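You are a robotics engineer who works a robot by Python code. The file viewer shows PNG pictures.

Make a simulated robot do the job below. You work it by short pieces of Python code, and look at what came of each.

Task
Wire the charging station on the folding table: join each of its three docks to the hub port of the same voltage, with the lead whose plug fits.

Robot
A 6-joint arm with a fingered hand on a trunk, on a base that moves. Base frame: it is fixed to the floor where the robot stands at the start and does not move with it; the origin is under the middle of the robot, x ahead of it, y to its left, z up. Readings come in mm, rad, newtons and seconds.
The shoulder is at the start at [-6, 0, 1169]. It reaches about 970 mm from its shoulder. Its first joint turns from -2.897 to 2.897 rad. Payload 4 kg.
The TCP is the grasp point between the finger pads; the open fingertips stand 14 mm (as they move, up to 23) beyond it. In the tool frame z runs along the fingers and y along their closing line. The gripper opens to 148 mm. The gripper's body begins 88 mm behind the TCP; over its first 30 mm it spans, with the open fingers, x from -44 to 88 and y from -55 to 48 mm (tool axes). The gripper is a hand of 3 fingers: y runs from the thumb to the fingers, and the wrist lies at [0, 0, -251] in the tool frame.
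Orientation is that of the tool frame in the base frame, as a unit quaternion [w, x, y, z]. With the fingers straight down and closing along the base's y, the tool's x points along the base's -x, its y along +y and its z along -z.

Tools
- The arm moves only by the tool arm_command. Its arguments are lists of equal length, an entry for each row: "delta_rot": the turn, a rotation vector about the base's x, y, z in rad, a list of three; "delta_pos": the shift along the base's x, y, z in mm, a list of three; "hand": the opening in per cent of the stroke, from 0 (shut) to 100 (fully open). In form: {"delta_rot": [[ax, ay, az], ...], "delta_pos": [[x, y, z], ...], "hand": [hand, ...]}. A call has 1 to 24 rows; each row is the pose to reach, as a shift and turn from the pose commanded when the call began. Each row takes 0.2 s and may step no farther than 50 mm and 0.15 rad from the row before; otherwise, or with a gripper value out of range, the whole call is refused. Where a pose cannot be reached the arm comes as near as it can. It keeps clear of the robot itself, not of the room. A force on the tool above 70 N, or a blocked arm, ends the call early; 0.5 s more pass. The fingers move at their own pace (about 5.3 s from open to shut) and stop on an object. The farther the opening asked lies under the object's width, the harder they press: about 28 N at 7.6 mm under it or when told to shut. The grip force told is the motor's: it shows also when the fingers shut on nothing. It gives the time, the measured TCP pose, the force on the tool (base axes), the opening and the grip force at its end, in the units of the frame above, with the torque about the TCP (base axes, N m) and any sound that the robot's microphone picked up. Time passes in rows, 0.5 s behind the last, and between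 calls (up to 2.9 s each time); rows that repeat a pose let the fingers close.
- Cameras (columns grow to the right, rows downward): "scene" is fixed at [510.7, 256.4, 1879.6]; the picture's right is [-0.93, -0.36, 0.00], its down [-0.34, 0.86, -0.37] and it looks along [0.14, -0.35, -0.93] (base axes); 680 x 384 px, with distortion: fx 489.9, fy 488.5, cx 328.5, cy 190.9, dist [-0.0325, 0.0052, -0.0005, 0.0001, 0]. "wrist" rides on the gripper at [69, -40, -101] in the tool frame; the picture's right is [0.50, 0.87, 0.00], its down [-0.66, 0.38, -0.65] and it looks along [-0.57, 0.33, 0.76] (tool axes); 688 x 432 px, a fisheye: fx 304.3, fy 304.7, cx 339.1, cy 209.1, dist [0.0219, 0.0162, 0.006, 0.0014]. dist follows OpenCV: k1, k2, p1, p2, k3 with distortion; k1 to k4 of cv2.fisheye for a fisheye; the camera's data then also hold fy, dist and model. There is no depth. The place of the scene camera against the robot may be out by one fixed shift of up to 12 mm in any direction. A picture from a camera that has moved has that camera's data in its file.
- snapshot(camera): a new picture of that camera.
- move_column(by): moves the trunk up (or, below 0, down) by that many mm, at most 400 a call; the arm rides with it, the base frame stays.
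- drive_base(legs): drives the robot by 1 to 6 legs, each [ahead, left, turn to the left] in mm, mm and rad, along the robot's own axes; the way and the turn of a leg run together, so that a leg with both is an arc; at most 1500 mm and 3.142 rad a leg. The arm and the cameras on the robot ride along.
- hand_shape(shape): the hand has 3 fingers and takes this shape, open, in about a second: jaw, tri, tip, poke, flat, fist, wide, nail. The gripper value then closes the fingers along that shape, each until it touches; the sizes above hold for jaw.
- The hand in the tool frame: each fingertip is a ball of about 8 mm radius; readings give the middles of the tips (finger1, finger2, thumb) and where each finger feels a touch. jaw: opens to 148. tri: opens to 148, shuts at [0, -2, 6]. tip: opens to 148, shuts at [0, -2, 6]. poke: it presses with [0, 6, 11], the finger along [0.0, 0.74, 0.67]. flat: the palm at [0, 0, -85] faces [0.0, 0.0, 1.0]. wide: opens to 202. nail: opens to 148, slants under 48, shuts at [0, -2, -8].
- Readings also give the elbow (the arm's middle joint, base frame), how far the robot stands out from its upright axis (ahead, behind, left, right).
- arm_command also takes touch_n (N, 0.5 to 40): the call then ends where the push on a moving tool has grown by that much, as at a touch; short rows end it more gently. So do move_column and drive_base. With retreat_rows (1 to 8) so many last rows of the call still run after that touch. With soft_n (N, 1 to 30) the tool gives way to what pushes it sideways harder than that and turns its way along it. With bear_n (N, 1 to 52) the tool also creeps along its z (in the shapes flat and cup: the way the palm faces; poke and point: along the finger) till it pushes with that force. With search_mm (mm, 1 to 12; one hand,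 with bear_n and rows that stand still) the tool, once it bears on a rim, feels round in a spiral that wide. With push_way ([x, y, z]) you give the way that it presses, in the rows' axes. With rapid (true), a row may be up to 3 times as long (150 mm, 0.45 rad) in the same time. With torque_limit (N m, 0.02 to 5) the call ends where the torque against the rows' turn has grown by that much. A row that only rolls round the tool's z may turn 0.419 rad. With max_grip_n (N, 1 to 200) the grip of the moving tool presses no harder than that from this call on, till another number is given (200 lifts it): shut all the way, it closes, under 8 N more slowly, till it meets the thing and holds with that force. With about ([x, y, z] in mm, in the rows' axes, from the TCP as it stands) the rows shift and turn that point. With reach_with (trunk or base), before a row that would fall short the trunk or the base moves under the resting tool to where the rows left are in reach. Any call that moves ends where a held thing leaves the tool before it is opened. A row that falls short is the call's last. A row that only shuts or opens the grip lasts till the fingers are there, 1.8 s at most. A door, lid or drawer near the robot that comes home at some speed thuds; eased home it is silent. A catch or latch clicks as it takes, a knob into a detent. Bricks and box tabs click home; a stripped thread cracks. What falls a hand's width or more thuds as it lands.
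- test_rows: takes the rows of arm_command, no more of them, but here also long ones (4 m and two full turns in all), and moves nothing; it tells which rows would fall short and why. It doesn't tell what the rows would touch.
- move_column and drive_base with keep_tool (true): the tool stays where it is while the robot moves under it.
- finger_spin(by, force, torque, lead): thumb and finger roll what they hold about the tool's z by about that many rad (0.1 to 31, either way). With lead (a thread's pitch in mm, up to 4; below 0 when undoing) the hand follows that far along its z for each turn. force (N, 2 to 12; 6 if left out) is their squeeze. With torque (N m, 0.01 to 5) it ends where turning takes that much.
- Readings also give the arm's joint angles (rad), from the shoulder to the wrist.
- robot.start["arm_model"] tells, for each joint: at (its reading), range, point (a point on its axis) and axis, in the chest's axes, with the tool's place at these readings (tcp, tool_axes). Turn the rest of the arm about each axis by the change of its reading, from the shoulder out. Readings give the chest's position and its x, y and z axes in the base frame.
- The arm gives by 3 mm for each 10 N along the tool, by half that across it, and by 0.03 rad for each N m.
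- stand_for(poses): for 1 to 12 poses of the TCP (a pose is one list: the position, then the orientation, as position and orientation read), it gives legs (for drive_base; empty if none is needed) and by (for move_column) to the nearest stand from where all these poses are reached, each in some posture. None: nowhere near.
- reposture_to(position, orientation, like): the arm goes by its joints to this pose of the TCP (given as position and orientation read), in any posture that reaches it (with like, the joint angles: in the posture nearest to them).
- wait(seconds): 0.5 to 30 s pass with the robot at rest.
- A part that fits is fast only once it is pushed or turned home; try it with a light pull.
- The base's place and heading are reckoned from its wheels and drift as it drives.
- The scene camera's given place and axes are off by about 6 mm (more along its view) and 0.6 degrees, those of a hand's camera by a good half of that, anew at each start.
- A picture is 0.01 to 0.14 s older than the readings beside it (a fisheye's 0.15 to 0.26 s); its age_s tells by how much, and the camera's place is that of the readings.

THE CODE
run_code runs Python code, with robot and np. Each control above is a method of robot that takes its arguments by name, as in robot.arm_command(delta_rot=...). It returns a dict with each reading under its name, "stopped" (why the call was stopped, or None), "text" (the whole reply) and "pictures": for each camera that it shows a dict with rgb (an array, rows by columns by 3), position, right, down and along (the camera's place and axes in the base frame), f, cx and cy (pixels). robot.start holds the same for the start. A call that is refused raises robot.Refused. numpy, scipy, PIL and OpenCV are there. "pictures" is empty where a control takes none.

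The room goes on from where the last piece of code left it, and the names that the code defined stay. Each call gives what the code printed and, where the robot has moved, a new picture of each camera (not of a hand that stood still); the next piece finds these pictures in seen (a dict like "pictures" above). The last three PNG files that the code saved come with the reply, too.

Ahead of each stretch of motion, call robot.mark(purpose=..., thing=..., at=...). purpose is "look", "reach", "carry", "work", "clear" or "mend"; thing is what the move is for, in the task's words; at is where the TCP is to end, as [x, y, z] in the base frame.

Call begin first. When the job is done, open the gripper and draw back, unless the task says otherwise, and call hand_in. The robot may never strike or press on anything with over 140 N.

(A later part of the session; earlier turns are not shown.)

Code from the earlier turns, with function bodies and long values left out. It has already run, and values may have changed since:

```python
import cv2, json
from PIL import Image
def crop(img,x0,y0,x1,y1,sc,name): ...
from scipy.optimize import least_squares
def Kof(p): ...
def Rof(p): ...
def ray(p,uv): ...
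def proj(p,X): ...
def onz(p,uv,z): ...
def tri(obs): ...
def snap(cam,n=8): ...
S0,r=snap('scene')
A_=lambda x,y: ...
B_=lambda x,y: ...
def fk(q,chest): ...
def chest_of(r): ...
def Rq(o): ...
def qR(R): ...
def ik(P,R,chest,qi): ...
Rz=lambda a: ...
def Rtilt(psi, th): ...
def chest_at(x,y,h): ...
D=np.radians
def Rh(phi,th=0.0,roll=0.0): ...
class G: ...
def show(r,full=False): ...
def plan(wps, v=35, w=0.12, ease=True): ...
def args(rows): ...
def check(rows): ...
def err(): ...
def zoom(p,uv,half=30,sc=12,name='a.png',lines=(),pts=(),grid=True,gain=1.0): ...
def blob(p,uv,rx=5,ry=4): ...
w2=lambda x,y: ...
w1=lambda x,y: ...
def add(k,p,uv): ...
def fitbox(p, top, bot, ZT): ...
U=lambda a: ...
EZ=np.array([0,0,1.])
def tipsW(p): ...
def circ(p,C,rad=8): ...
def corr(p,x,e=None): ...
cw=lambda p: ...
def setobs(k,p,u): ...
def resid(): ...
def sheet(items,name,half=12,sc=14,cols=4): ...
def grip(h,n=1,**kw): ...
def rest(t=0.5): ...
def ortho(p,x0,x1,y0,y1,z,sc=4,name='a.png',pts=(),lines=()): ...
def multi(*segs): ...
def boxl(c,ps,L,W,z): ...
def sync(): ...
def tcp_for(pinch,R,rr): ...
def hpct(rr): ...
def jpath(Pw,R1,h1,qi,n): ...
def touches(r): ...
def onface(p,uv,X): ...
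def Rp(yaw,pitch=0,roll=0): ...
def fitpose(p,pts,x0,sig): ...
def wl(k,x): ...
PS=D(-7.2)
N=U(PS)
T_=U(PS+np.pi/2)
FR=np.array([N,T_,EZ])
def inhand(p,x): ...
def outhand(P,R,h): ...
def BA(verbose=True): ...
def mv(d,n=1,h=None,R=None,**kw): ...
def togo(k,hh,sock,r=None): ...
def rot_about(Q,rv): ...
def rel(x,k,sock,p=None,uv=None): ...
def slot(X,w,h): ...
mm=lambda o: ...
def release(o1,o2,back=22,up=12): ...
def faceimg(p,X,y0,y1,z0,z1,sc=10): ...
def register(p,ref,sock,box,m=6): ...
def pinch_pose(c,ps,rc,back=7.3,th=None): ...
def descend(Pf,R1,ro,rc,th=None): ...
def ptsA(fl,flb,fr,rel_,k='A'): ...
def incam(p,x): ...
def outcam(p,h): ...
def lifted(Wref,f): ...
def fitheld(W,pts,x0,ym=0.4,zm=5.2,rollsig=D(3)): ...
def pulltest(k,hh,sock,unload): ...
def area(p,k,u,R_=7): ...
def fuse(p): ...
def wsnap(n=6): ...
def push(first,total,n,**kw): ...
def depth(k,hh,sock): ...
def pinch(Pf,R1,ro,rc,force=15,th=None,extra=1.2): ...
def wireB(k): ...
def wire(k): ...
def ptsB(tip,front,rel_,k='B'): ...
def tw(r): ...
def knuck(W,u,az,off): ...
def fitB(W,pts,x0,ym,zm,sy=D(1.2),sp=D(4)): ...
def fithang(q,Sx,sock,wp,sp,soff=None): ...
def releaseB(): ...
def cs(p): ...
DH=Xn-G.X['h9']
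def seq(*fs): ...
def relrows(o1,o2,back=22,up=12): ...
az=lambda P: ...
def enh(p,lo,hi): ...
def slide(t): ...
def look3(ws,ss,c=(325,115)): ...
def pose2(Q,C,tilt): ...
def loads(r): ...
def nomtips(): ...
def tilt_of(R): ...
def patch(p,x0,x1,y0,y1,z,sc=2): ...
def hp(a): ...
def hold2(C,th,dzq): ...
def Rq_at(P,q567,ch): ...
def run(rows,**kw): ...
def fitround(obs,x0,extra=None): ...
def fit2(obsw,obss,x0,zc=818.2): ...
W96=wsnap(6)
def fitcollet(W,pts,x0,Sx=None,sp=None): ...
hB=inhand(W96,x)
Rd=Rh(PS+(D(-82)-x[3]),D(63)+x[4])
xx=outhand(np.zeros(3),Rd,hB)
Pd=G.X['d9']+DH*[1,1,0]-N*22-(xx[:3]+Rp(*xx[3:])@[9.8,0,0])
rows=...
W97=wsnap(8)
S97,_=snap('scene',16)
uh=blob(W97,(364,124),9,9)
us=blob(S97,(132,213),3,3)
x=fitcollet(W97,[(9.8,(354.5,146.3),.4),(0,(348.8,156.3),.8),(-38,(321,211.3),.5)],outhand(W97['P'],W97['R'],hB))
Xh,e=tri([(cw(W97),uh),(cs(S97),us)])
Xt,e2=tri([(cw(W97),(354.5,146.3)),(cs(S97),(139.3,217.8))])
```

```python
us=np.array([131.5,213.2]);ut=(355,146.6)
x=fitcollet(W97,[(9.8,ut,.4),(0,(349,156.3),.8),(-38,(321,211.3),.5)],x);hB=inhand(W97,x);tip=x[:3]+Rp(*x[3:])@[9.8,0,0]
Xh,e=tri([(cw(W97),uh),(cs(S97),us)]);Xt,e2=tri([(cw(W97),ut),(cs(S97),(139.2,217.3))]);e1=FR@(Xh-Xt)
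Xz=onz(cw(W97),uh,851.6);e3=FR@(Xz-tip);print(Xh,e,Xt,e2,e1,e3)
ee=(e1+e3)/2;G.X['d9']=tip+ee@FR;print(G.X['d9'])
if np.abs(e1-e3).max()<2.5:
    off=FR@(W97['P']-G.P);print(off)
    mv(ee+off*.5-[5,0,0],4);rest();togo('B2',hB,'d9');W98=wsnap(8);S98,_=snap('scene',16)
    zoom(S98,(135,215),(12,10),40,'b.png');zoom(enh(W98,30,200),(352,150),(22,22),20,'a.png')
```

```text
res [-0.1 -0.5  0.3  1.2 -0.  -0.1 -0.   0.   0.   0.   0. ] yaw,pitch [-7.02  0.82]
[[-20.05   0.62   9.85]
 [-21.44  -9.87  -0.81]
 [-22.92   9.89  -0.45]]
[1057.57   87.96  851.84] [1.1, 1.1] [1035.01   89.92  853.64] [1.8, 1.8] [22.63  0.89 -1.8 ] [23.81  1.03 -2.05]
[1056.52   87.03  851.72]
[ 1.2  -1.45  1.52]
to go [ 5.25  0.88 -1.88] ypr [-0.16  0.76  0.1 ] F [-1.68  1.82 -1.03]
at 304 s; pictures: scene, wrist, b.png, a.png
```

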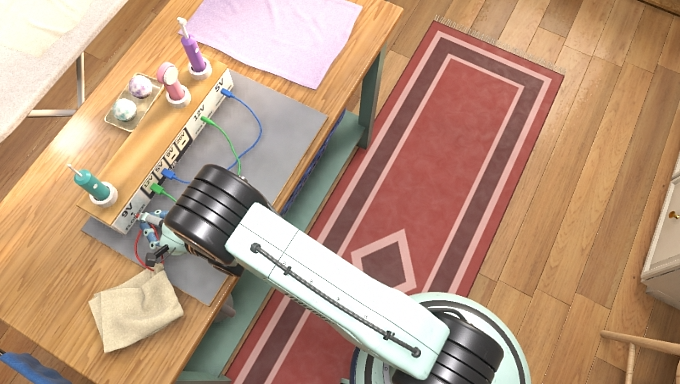

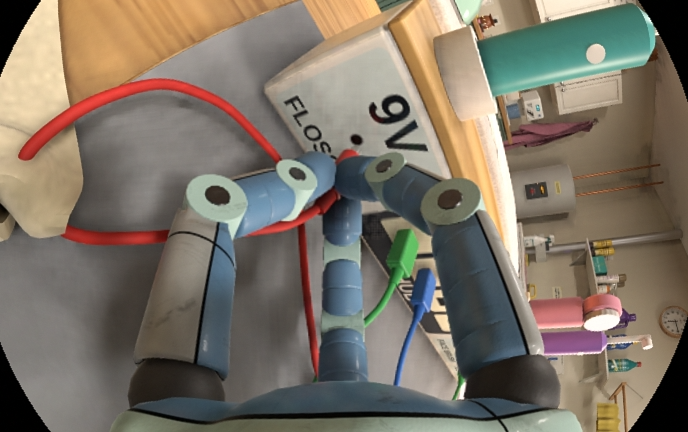

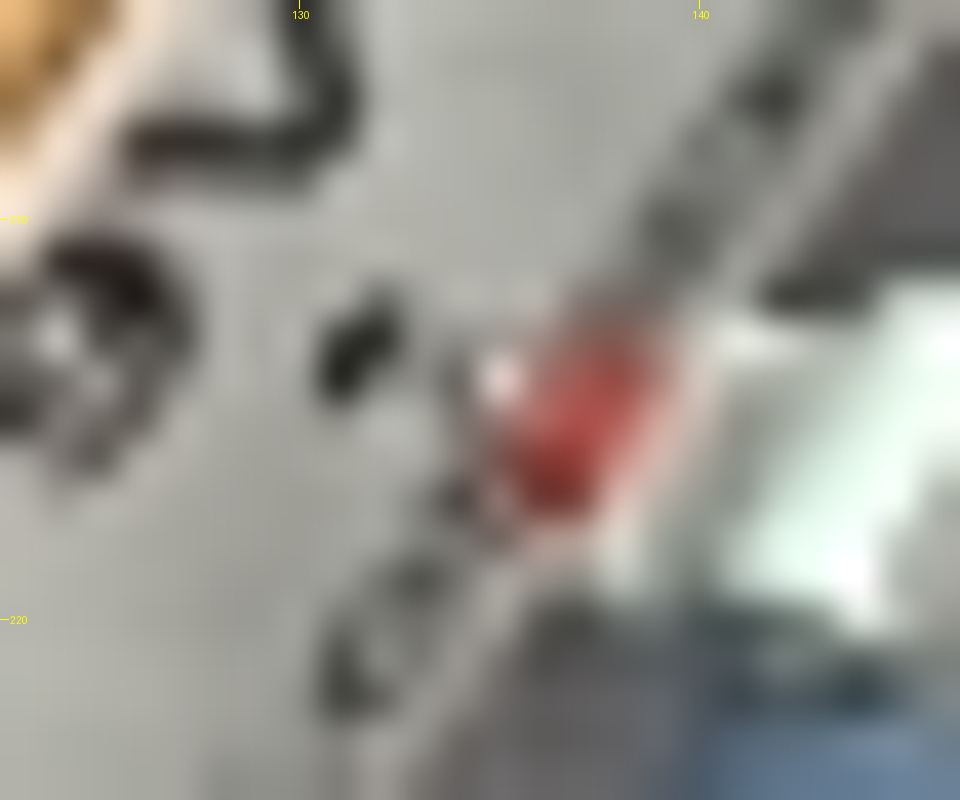

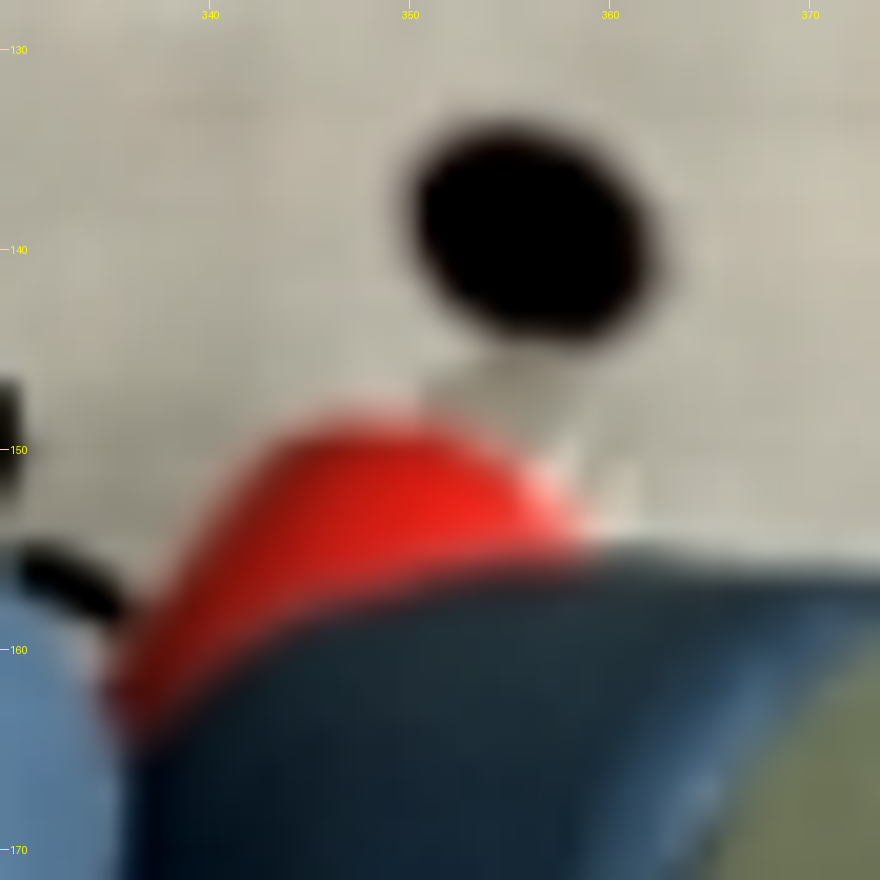

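```python
Image.fromarray(W98['rgb']).resize((1376,864),Image.BICUBIC).save('a.png')
M=Image.new('RGB',(1400,700))
for i,w in enumerate([S97,S98]):
    zoom(enh(w,60,255),(140,300),(58,58),6,None);M.paste(G.im,(i*700,0))
M.save('b.png');zoom(cw(W98),(335,180),(50,50),9,'c.png',lines=wl('B2',outhand(W98['P'],W98['R'],hB)));show(G.r)
```

```text
time: 304.3
position: [1015.4, 91.7, 859.9]
orientation: [0.16, 0.8, 0.191, 0.545]
wrist_force: [-0.8, 2.1, -0.4]
mean force: [-1.44, 2.02, -1.03]
torque: [0.02, 0.0, -0.03]
grip_width: 4.8
gripper_force: 16.3
fingertips: [[4.9, 1.2, 4.7], [-9.6, 5.8, 5.0], [0.8, -10.3, 6.1]]
touch: [[1.0, -1.3, 6.5], [-7.6, 2.0, 6.0], [-2.6, -7.2, 5.4]]
joint angles: [0.169, 1.077, 0.0, 1.937, -0.127, -1.148, 1.07]
chest position: [341.3, 177.2, 1171.4]
at 304 s; pictures: a.png, b.png, c.png
```

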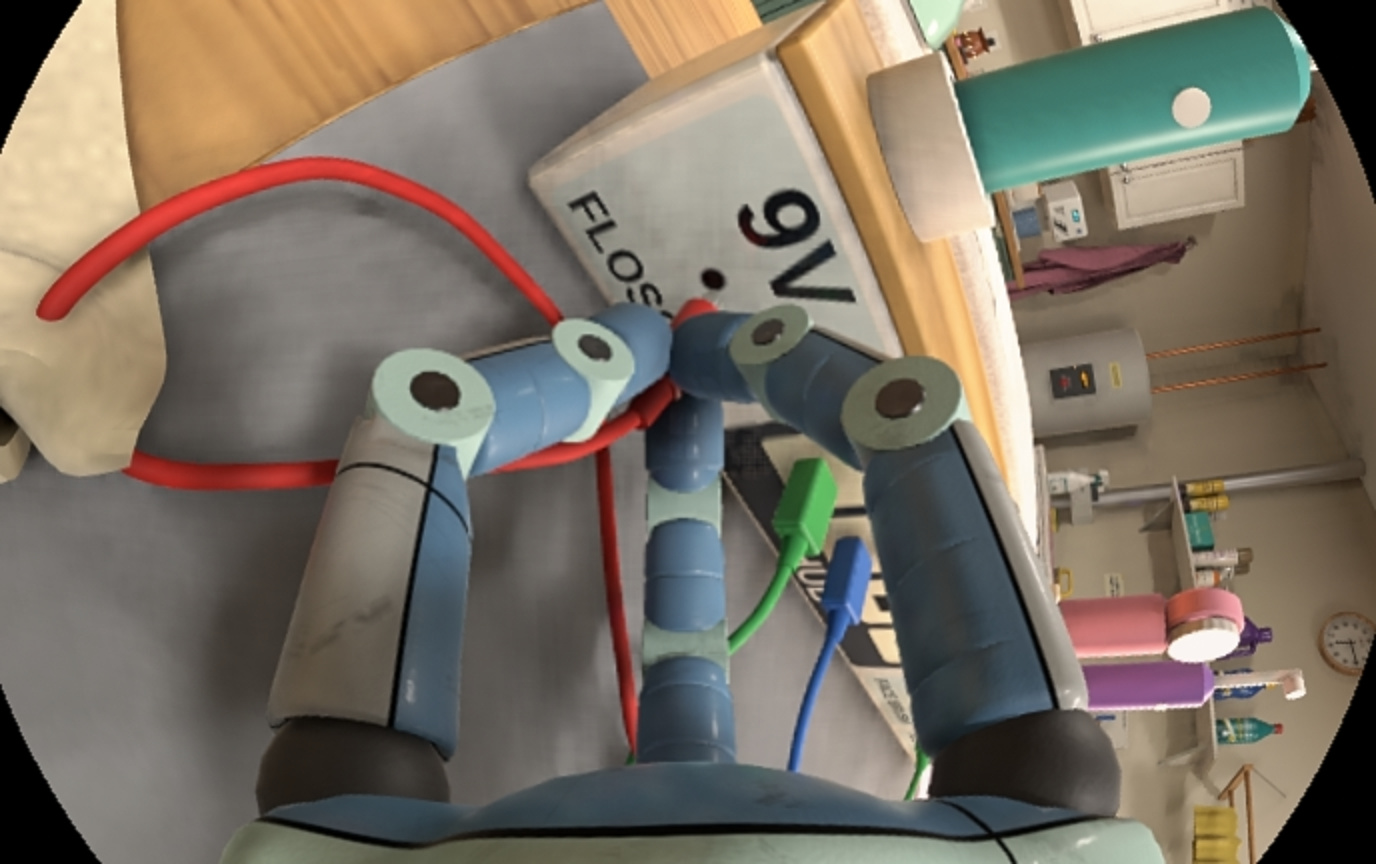

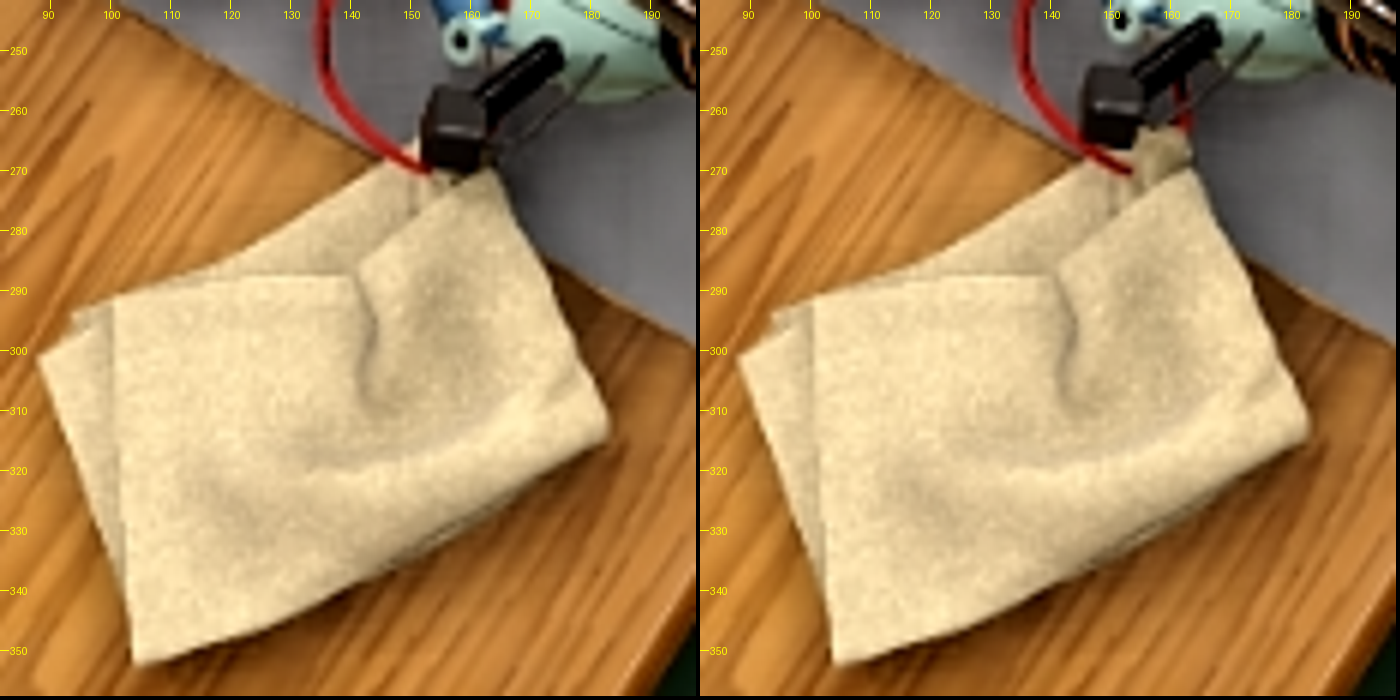

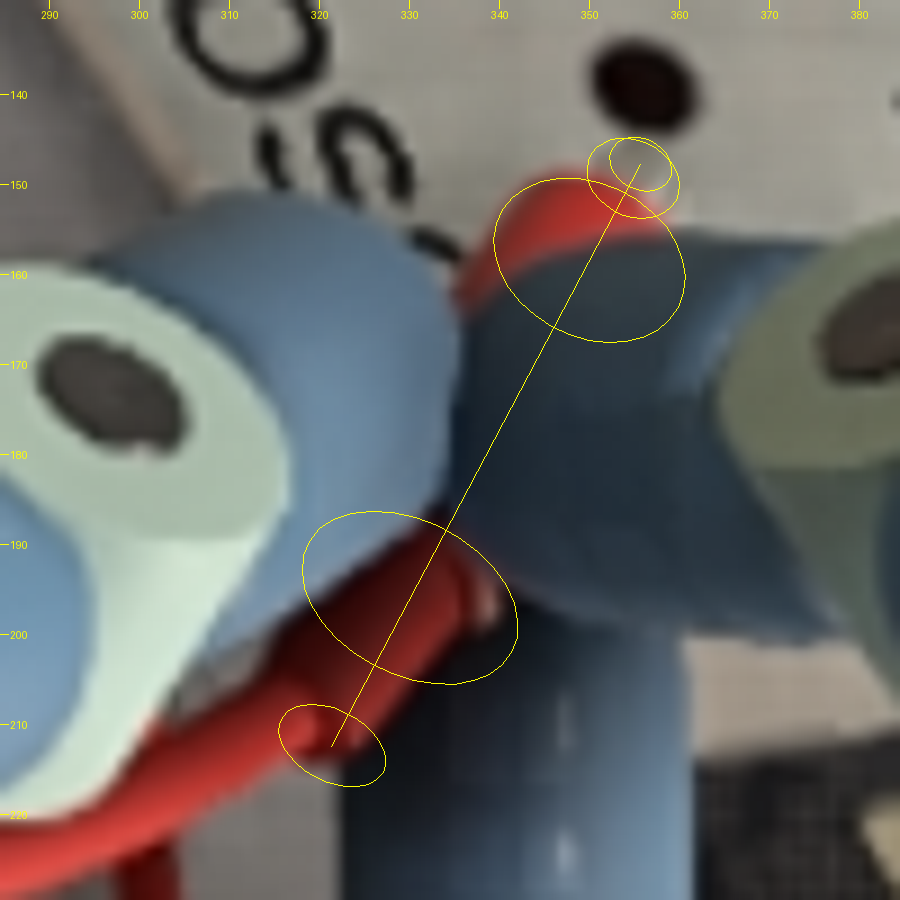

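```python
Xe,e=tri([(cw(W98),(66,232)),(cw(W97),(100,192)),(cs(S98),(162.3,263.5))]);Xs,e2=tri([(cw(W98),(24,155)),(cw(W97),(72,117)),(cs(S98),(153,270))]);print(Xe,e,Xs,e2)
P=G.P.copy();R=G.R;kn=P+R@[0,-46,-42];print(kn)
dn=Xe+[2,-6,10]-kn;print(dn)
robot.mark(purpose="mend",thing="folded cloth caught on the red lead, drawn nearer",at=[1010,62,872])
r=run(plan([(P+dn*[1,1,0],R,0),(P+dn,R,0)],v=9),touch_n=6);print(r['wrist_force']);S99,_=snap('scene',3)
r=run(plan([(np.array([1002,88,866.]),R,0),(np.array([1010,63,872.]),R,0)],v=6),touch_n=3.5);show(r)
W100=wsnap(4);S100,_=snap('scene')
M=Image.new('RGB',(1400,700))
for i,w in enumerate([S99,S100]):
    zoom(enh(w,60,255),(140,290),(58,58),6,None);M.paste(G.im,(i*700,0))
M.save('b.png')
```

```text
[945.63 161.97 832.65] [0.9, 1.5, 1.5] [954.46 183.02 838.28] [0.7, 1.2, 1.9]
[969.85 135.31 850.81]
[-22.22  20.66  -8.16]
[-0.1, 0.3, 0.0]
time: 309.1
position: [1010.7, 61.9, 873.7]
orientation: [0.161, 0.8, 0.193, 0.545]
wrist_force: [0.3, 0.4, -0.2]
torque: [0.01, -0.01, -0.03]
grip_width: 5.7
gripper_force: 16.1
fingertips: [[4.9, 1.2, 4.7], [-9.6, 5.8, 5.0], [0.8, -10.3, 6.1]]
touch: [[1.1, 0.0, 6.5], [-7.7, 2.5, 5.8], [-2.2, -7.0, 5.4]]
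joint angles: [0.241, 1.038, 0.0, 1.957, -0.204, -1.131, 1.084]
joints allow a turn about the tool's z of: [1.92, -4.014]
chest position: [341.4, 177.0, 1171.4]
at 309 s; pictures: scene, wrist, b.png
```

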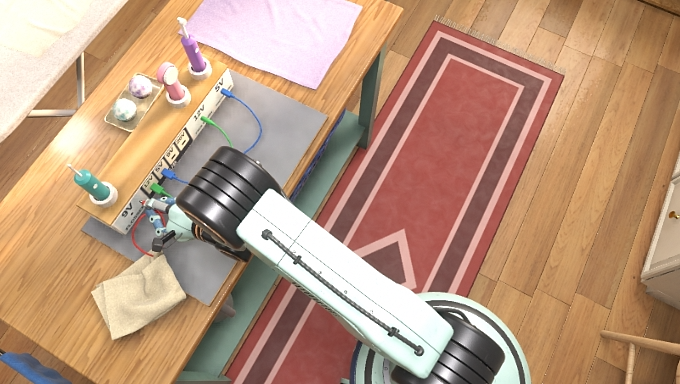

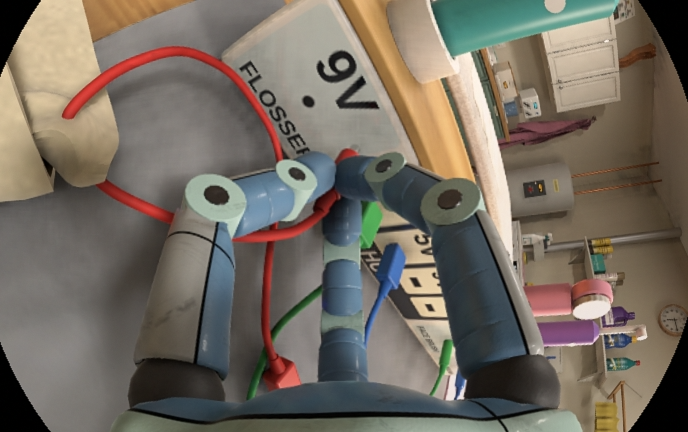

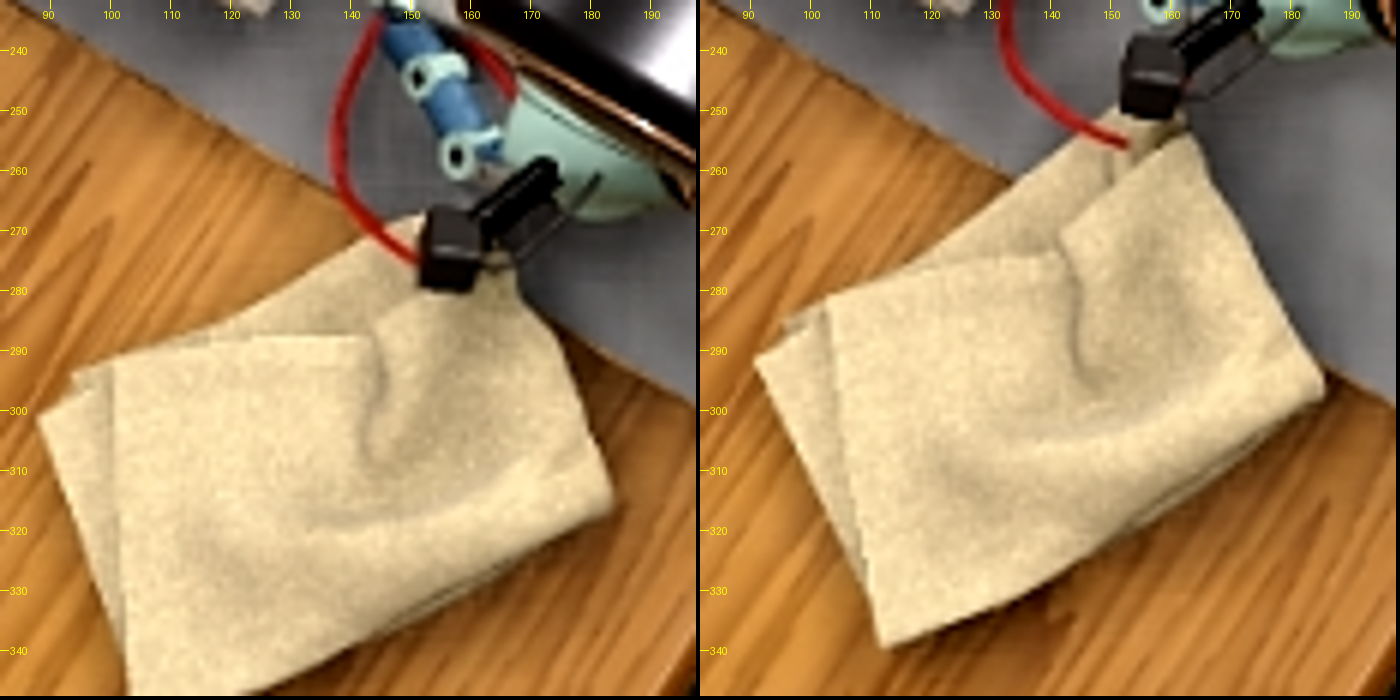

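```python
robot.mark(purpose="carry",thing="red lead's round plug to the 9V dock",at=[1030,91,858])
Pt=P+np.array([0,.9,-1.8])@FR
r=run(plan([(Pt-N*6+EZ*3-T_*6,R,0),(Pt,R,0)],v=6));rest();togo('B2',hB,'d9');W101=wsnap(8);S101,_=snap('scene',16)
zoom(S101,(135,215),(12,10),40,'b.png');zoom(enh(W101,30,200),(352,150),(22,22),20,'a.png');zoom(cw(W101),(335,180),(50,50),9,'c.png',lines=wl('B2',outhand(W101['P'],W101['R'],hB)))
```

```text
to go [ 4.87 -0.23  0.56] ypr [0.09 0.81 0.06] F [-0.08 -0.42 -0.38]
at 311 s; pictures: scene, wrist, b.png, a.png, c.png
```

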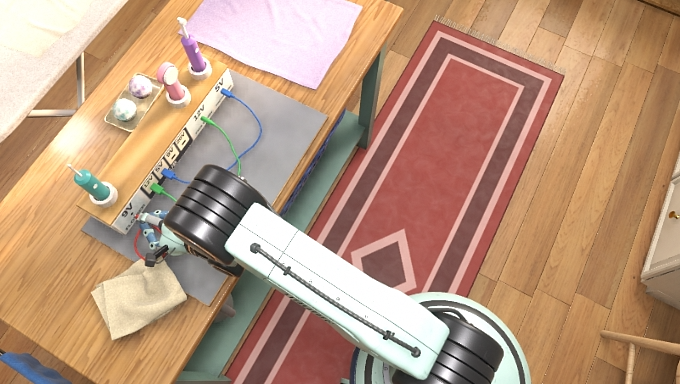

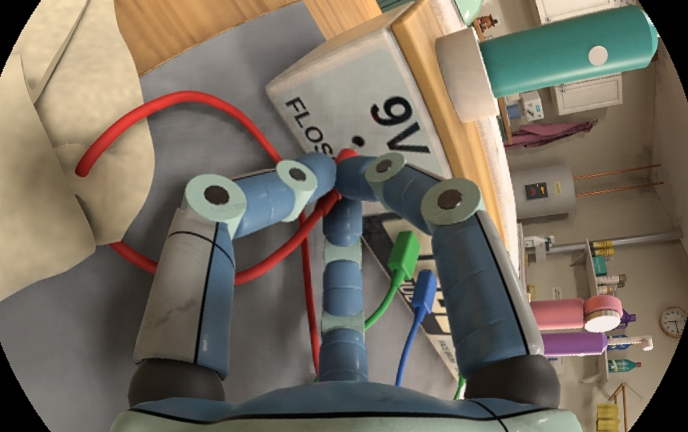

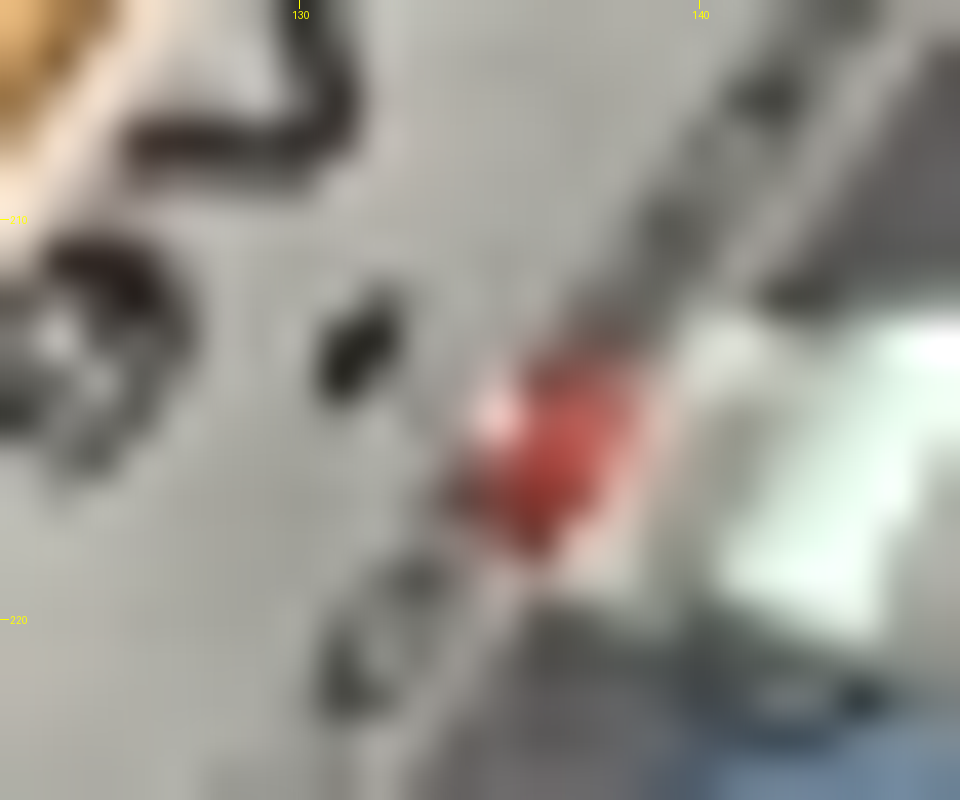

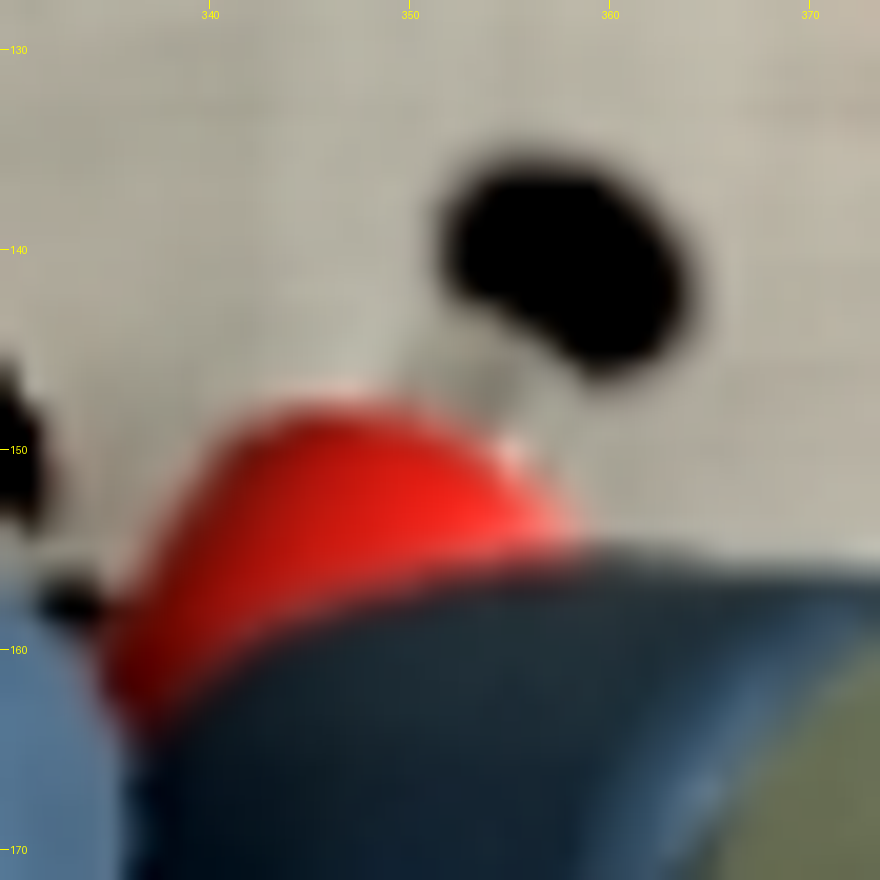

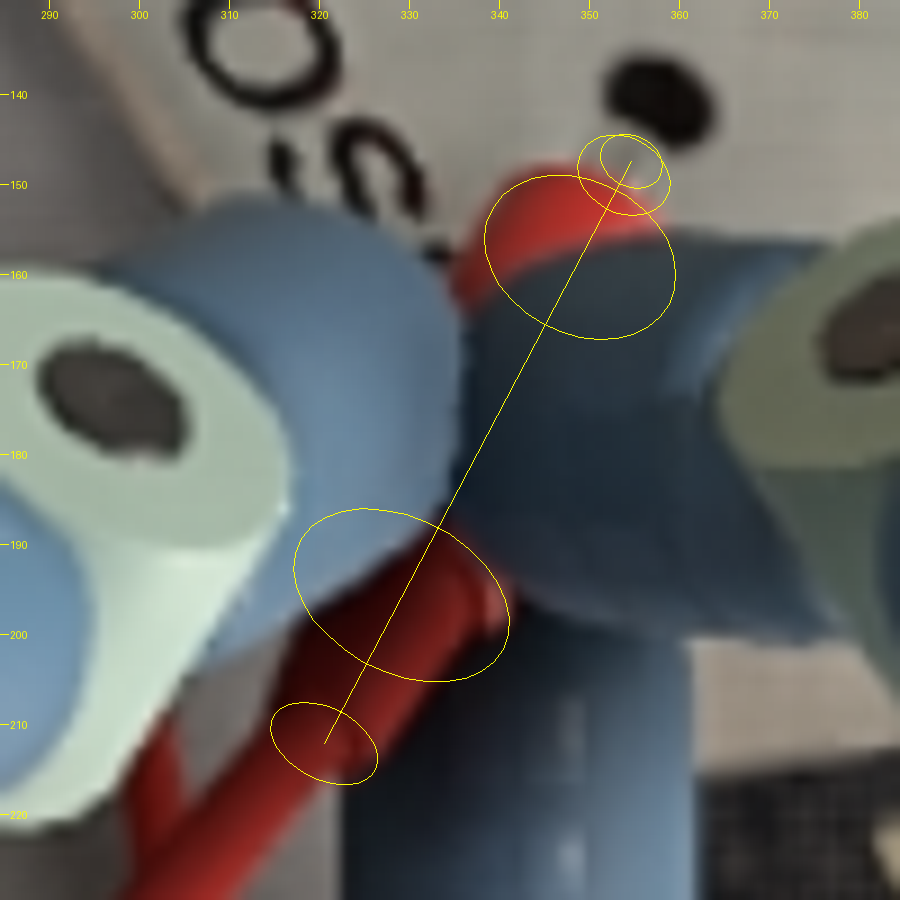

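```python
uh=np.array([358,141.]);ut=(353.7,147.3)
x=fitcollet(W101,[(9.8,ut,.4),(0,(347.5,156.8),.8),(-38,(320.3,211.8),.5)],outhand(W101['P'],W101['R'],hB));hB=inhand(W101,x);tip=x[:3]+Rp(*x[3:])@[9.8,0,0]
e3=FR@(onface(cw(W101),uh,G.X['d9'])-tip)
Xh,_=tri([(cw(W101),uh),(cs(S101),us)]);Xt,_=tri([(cw(W101),(347.8,156.8)),(cs(S101),(136.2,216.1))]);e1=FR@(Xh-Xt)-[9.8,0,0];print(e3,e1)
ee=.65*e3+.35*e1;G.X['d9']=tip+ee@FR
if np.abs(ee[1:]).max()<1.8:
    robot.mark(purpose="work",thing="red lead's round plug into the 9V dock",at=(G.P+N*14.5).tolist())
    r=push([2.5,ee[1],ee[2]],17,12,touch_n=7);dp=depth('B2',hB,'d9');print(dp);show(r)
    W102=wsnap();zoom(W102,(345,165),(50,50),9,'c.png')
```

```text
res [-0.3 -0.6  0.6  1.4 -0.1 -0.2 -0.3 -0.   0.4  0.   0. ] yaw,pitch [-6.89  1.29]
[[-20.75   1.95   9.12]
 [-23.08  -9.47  -0.67]
 [-23.11   9.72  -0.11]]
[4.66 0.43 1.32] [3.34 0.05 1.43]
STOPPED: stopped in row 11: the force on the tool changed by as much as was asked; the commanded pose now lies on the row's line, as far along as the tool got
to go [-4.7  -1.12  1.42] ypr [0.31 1.29 0.  ] F [-0.6  -0.08 -0.6 ]
4.696984394877438
time: 314.1
position: [1024.9, 92.9, 857.1]
orientation: [0.159, 0.8, 0.193, 0.545]
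wrist_force: [-0.6, 0.0, -0.6]
torque: [-0.02, -0.04, -0.01]
grip_width: 6.2
gripper_force: 15.7
fingertips: [[4.9, 1.2, 4.7], [-9.6, 5.8, 5.0], [-0.4, -11.0, 5.2]]
touch: [[1.1, -0.2, 6.6], [-7.8, 1.8, 5.9], [-1.7, -5.5, 5.5]]
joint angles: [0.164, 1.082, 0.0, 1.906, -0.124, -1.124, 1.072]
joints allow a turn about the tool's z of: [1.92, -4.014]
chest position: [341.3, 177.1, 1171.4]
stopped in row 11: the force on the tool changed by as much as was asked; the commanded pose now lies on the row's line, as far along as the tool got
at 314 s; pictures: scene, wrist, c.png
```

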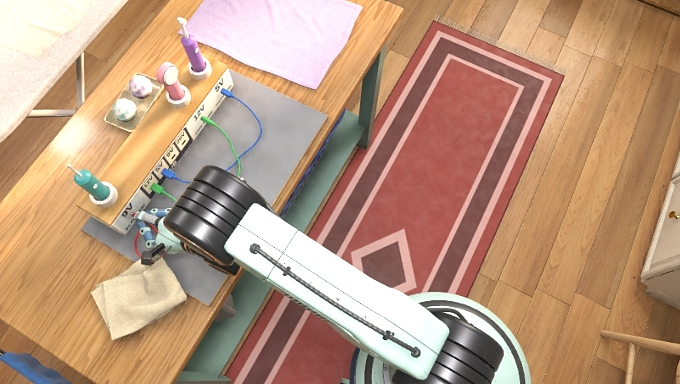

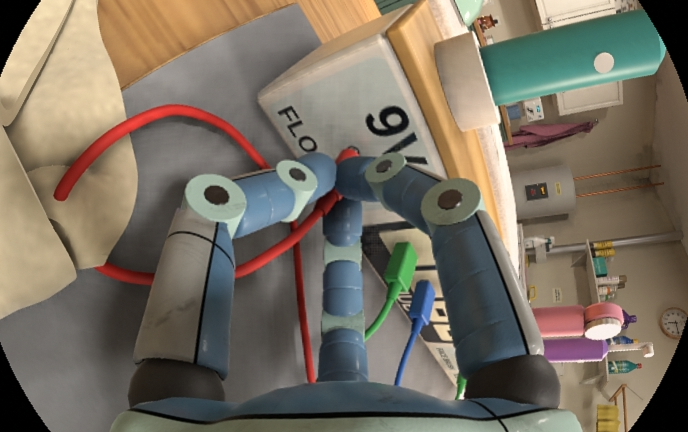

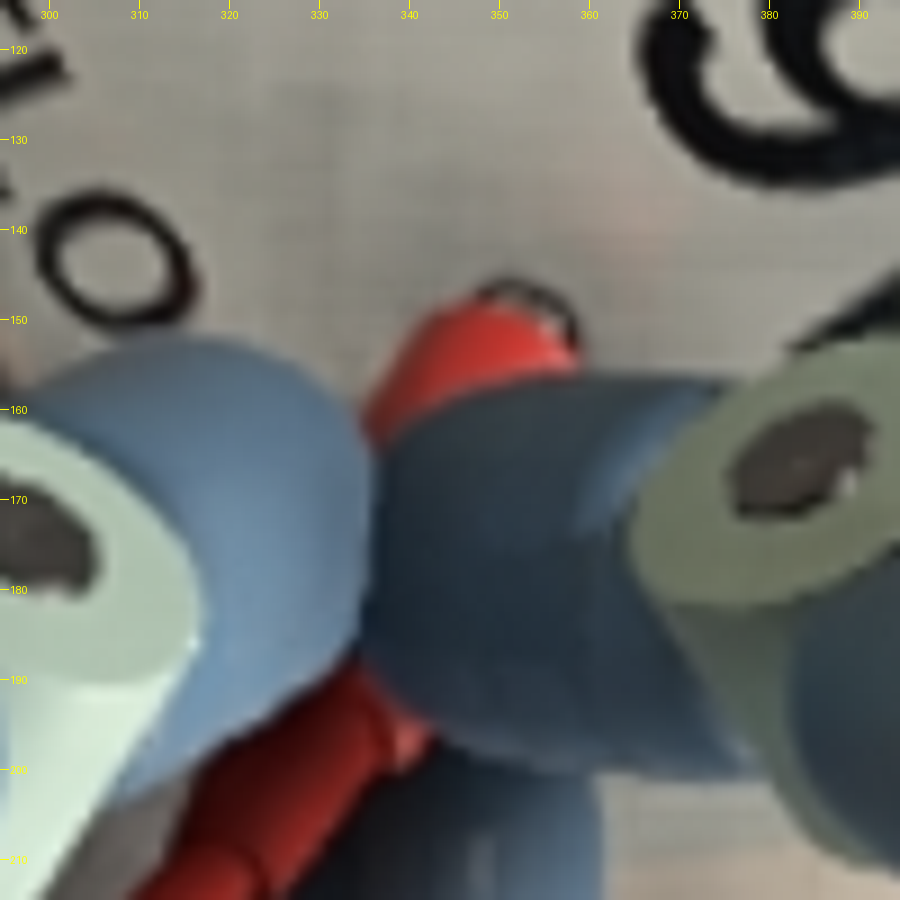

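```python
r=mv([(9.8-dp)+8.5,0,0],11,touch_n=17,max_grip_n=19);show(r);dp2=depth('B2',hB,'d9');print(dp2)
if 'snap' in r['text']:
    pulltest('B2',hB,'d9',7 if not r['stopped'] else 3)
W103=wsnap();S103,_=snap('scene');zoom(W103,(345,165),(50,50),9,'c.png')
```

```text
time: 316.9
position: [1036.3, 89.3, 857.4]
orientation: [0.16, 0.801, 0.192, 0.545]
wrist_force: [-9.1, 1.4, 2.8]
torque: [0.0, 0.02, -0.01]
grip_width: 6.1
gripper_force: 19.0
fingertips: [[4.9, 1.2, 4.7], [-9.6, 5.8, 5.0], [0.2, -10.4, 5.4]]
touch: [[2.0, -0.1, 7.0], [-7.6, 1.9, 4.6], [-2.1, -6.1, 5.3]]
joint angles: [0.164, 1.089, 0.0, 1.866, -0.126, -1.087, 1.077]
joints allow a turn about the tool's z of: [1.92, -4.014]
chest position: [341.2, 176.1, 1170.7]
heard: snap
to go [-16.46   1.14   1.13] ypr [ 0.13  1.31 -0.01] F [-9.2   0.25  2.8 ]
16.45587829094399
to go [-15.22  -0.16   0.98] ypr [ 0.22  1.07 -0.15] F [ 4.71  1.   -0.8 ]
STOPPED: stopped in row 4: the force on the tool changed by as much as was asked; the commanded pose now lies on the row's line, as far along as the tool got
to go [-13.67   0.15  -0.28] ypr [ 0.19  0.82 -0.03] F [2.42 0.81 0.7 ]
[]
at 320 s; pictures: scene, wrist, c.png
```

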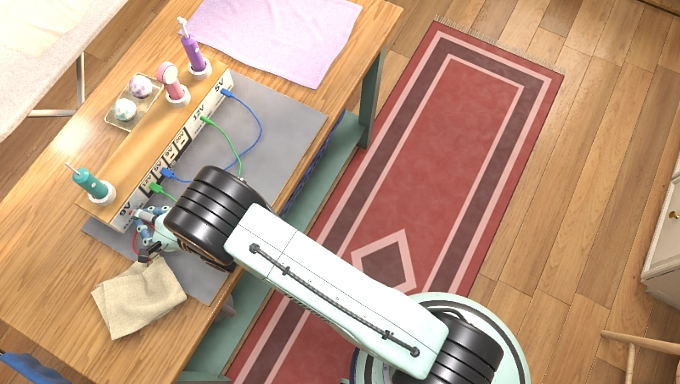

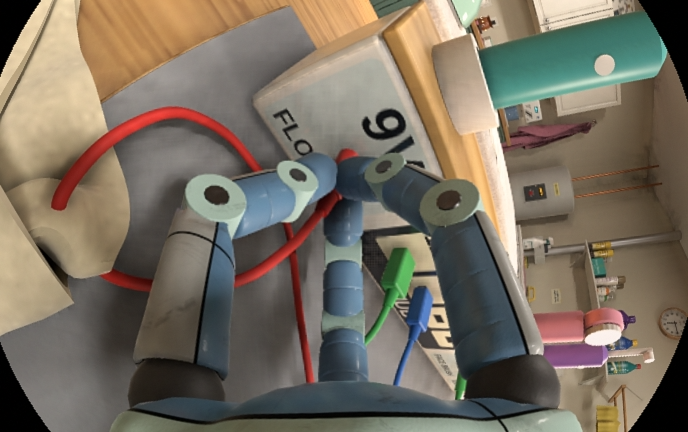

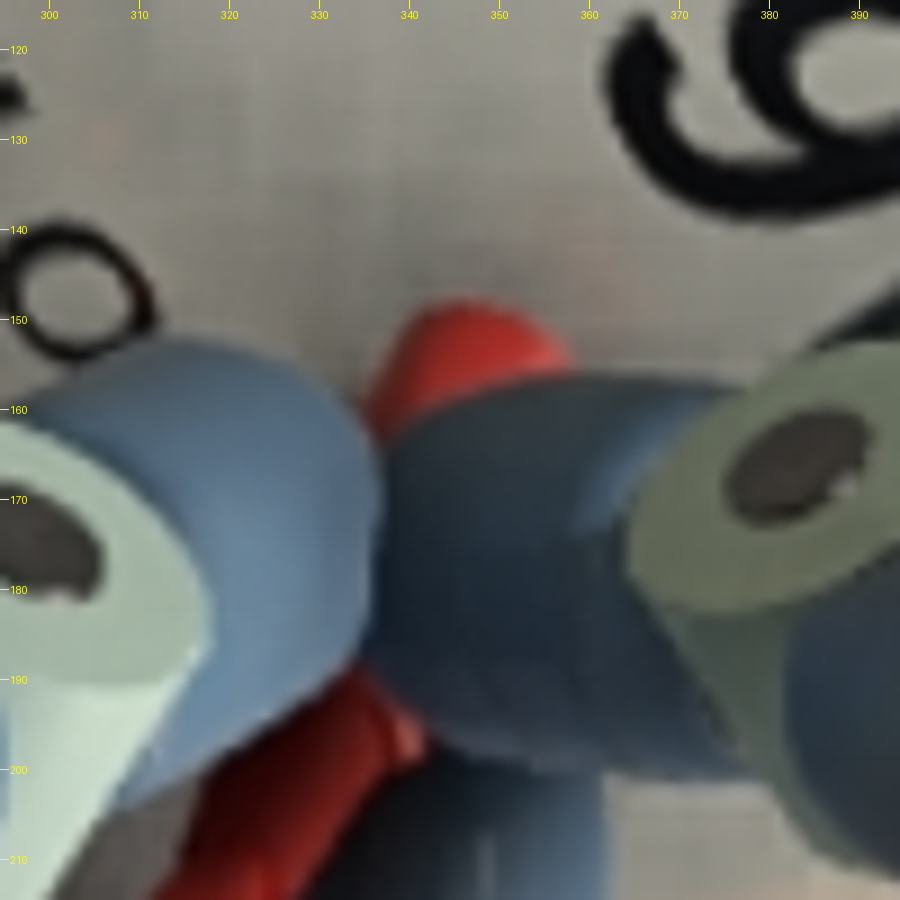

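```python
def shift(a,b,c,h=10):
    A=a['fl'].mean(2)[c[1]-h:c[1]+h,c[0]-h:c[0]+h].astype(np.float32);B=b['fl'].mean(2)[c[1]-h-6:c[1]+h+6,c[0]-h-6:c[0]+h+6].astype(np.float32)
    res=cv2.matchTemplate(cv2.resize(B,None,fx=8,fy=8,interpolation=cv2.INTER_CUBIC),cv2.resize(A,None,fx=8,fy=8,interpolation=cv2.INTER_CUBIC),cv2.TM_CCOEFF_NORMED);_,v,_,l=cv2.minMaxLoc(res);return np.array(l)/8-6,round(v,2)
for nm,c in [('flosser',(100,192)),('9V',(124,212)),('20V',(178,140)),('brush',(199,66)),('tray',(125,110)),('mat corner',(88,231))]:
    print(nm,shift(S0,S101,c,8),shift(S0,S103,c,8))
zoom(S103,(140,215),(70,60),7,'b.png')
```

```text
flosser (array([-0.5,  0. ]), 0.97) (array([-2.25, -1.5 ]), 0.97)
9V (array([-0.25, -0.12]), 0.95) (array([-2.25, -1.25]), 0.87)
20V (array([-0.25, -0.12]), 0.95) (array([-1.25, -0.62]), 0.94)
brush (array([-0.5,  0. ]), 0.97) (array([-0.5 , -0.38]), 0.96)
tray (array([0., 0.]), 1.0) (array([0., 0.]), 1.0)
mat corner (array([0., 0.]), 0.99) (array([0., 0.]), 0.97)
at 320 s; pictures: b.png
```

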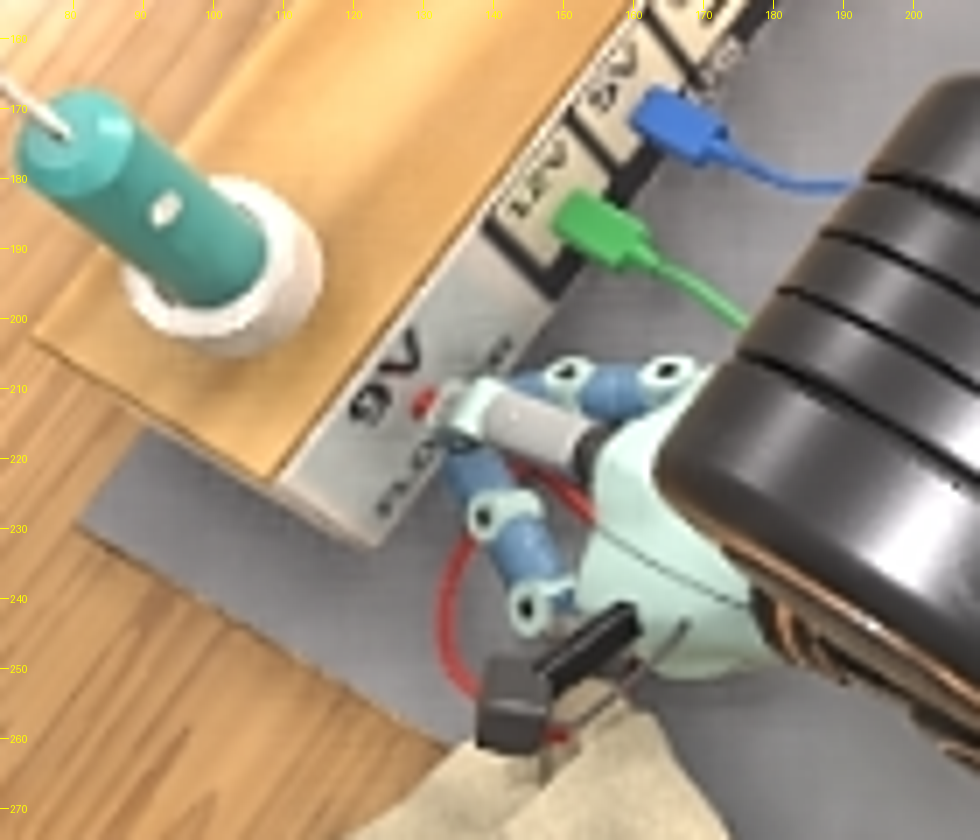

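```python
G.X['h9']=G.X['h9']+N*2.3;G.X['d9']=G.X['d9']+N*4.5
P=G.P.copy();R=G.R
robot.mark(purpose="clear",thing="red lead's round plug",at=(P-N*24+EZ*34).tolist())
run([(P,R,mm(17)),(P-N*2+EZ*1,R,mm(21)),(P-N*5+EZ*5,R,mm(24)),(P-N*10+EZ*16,R,mm(25)),(P-N*24+EZ*34,R,mm(26))])
W104=wsnap(4)
robot.mark(purpose="reach",thing="red lead's hub plug",at=[962,15,832])
r=run(plan([(np.array([985,65,895.]),Rh(D(-45),D(58)),mm(27)),(np.array([966,30,872.]),Rh(D(-100),D(50)),mm(27))],v=25,w=.13));rest()
W105=wsnap(6);S105,_=snap('scene')
Image.fromarray(W104['rgb']).resize((1376,864),Image.BICUBIC).save('a.png');Image.fromarray(W105['rgb']).resize((1376,864),Image.BICUBIC).save('b.png')
```

```text
at 325 s; pictures: scene, wrist, a.png, b.png
```

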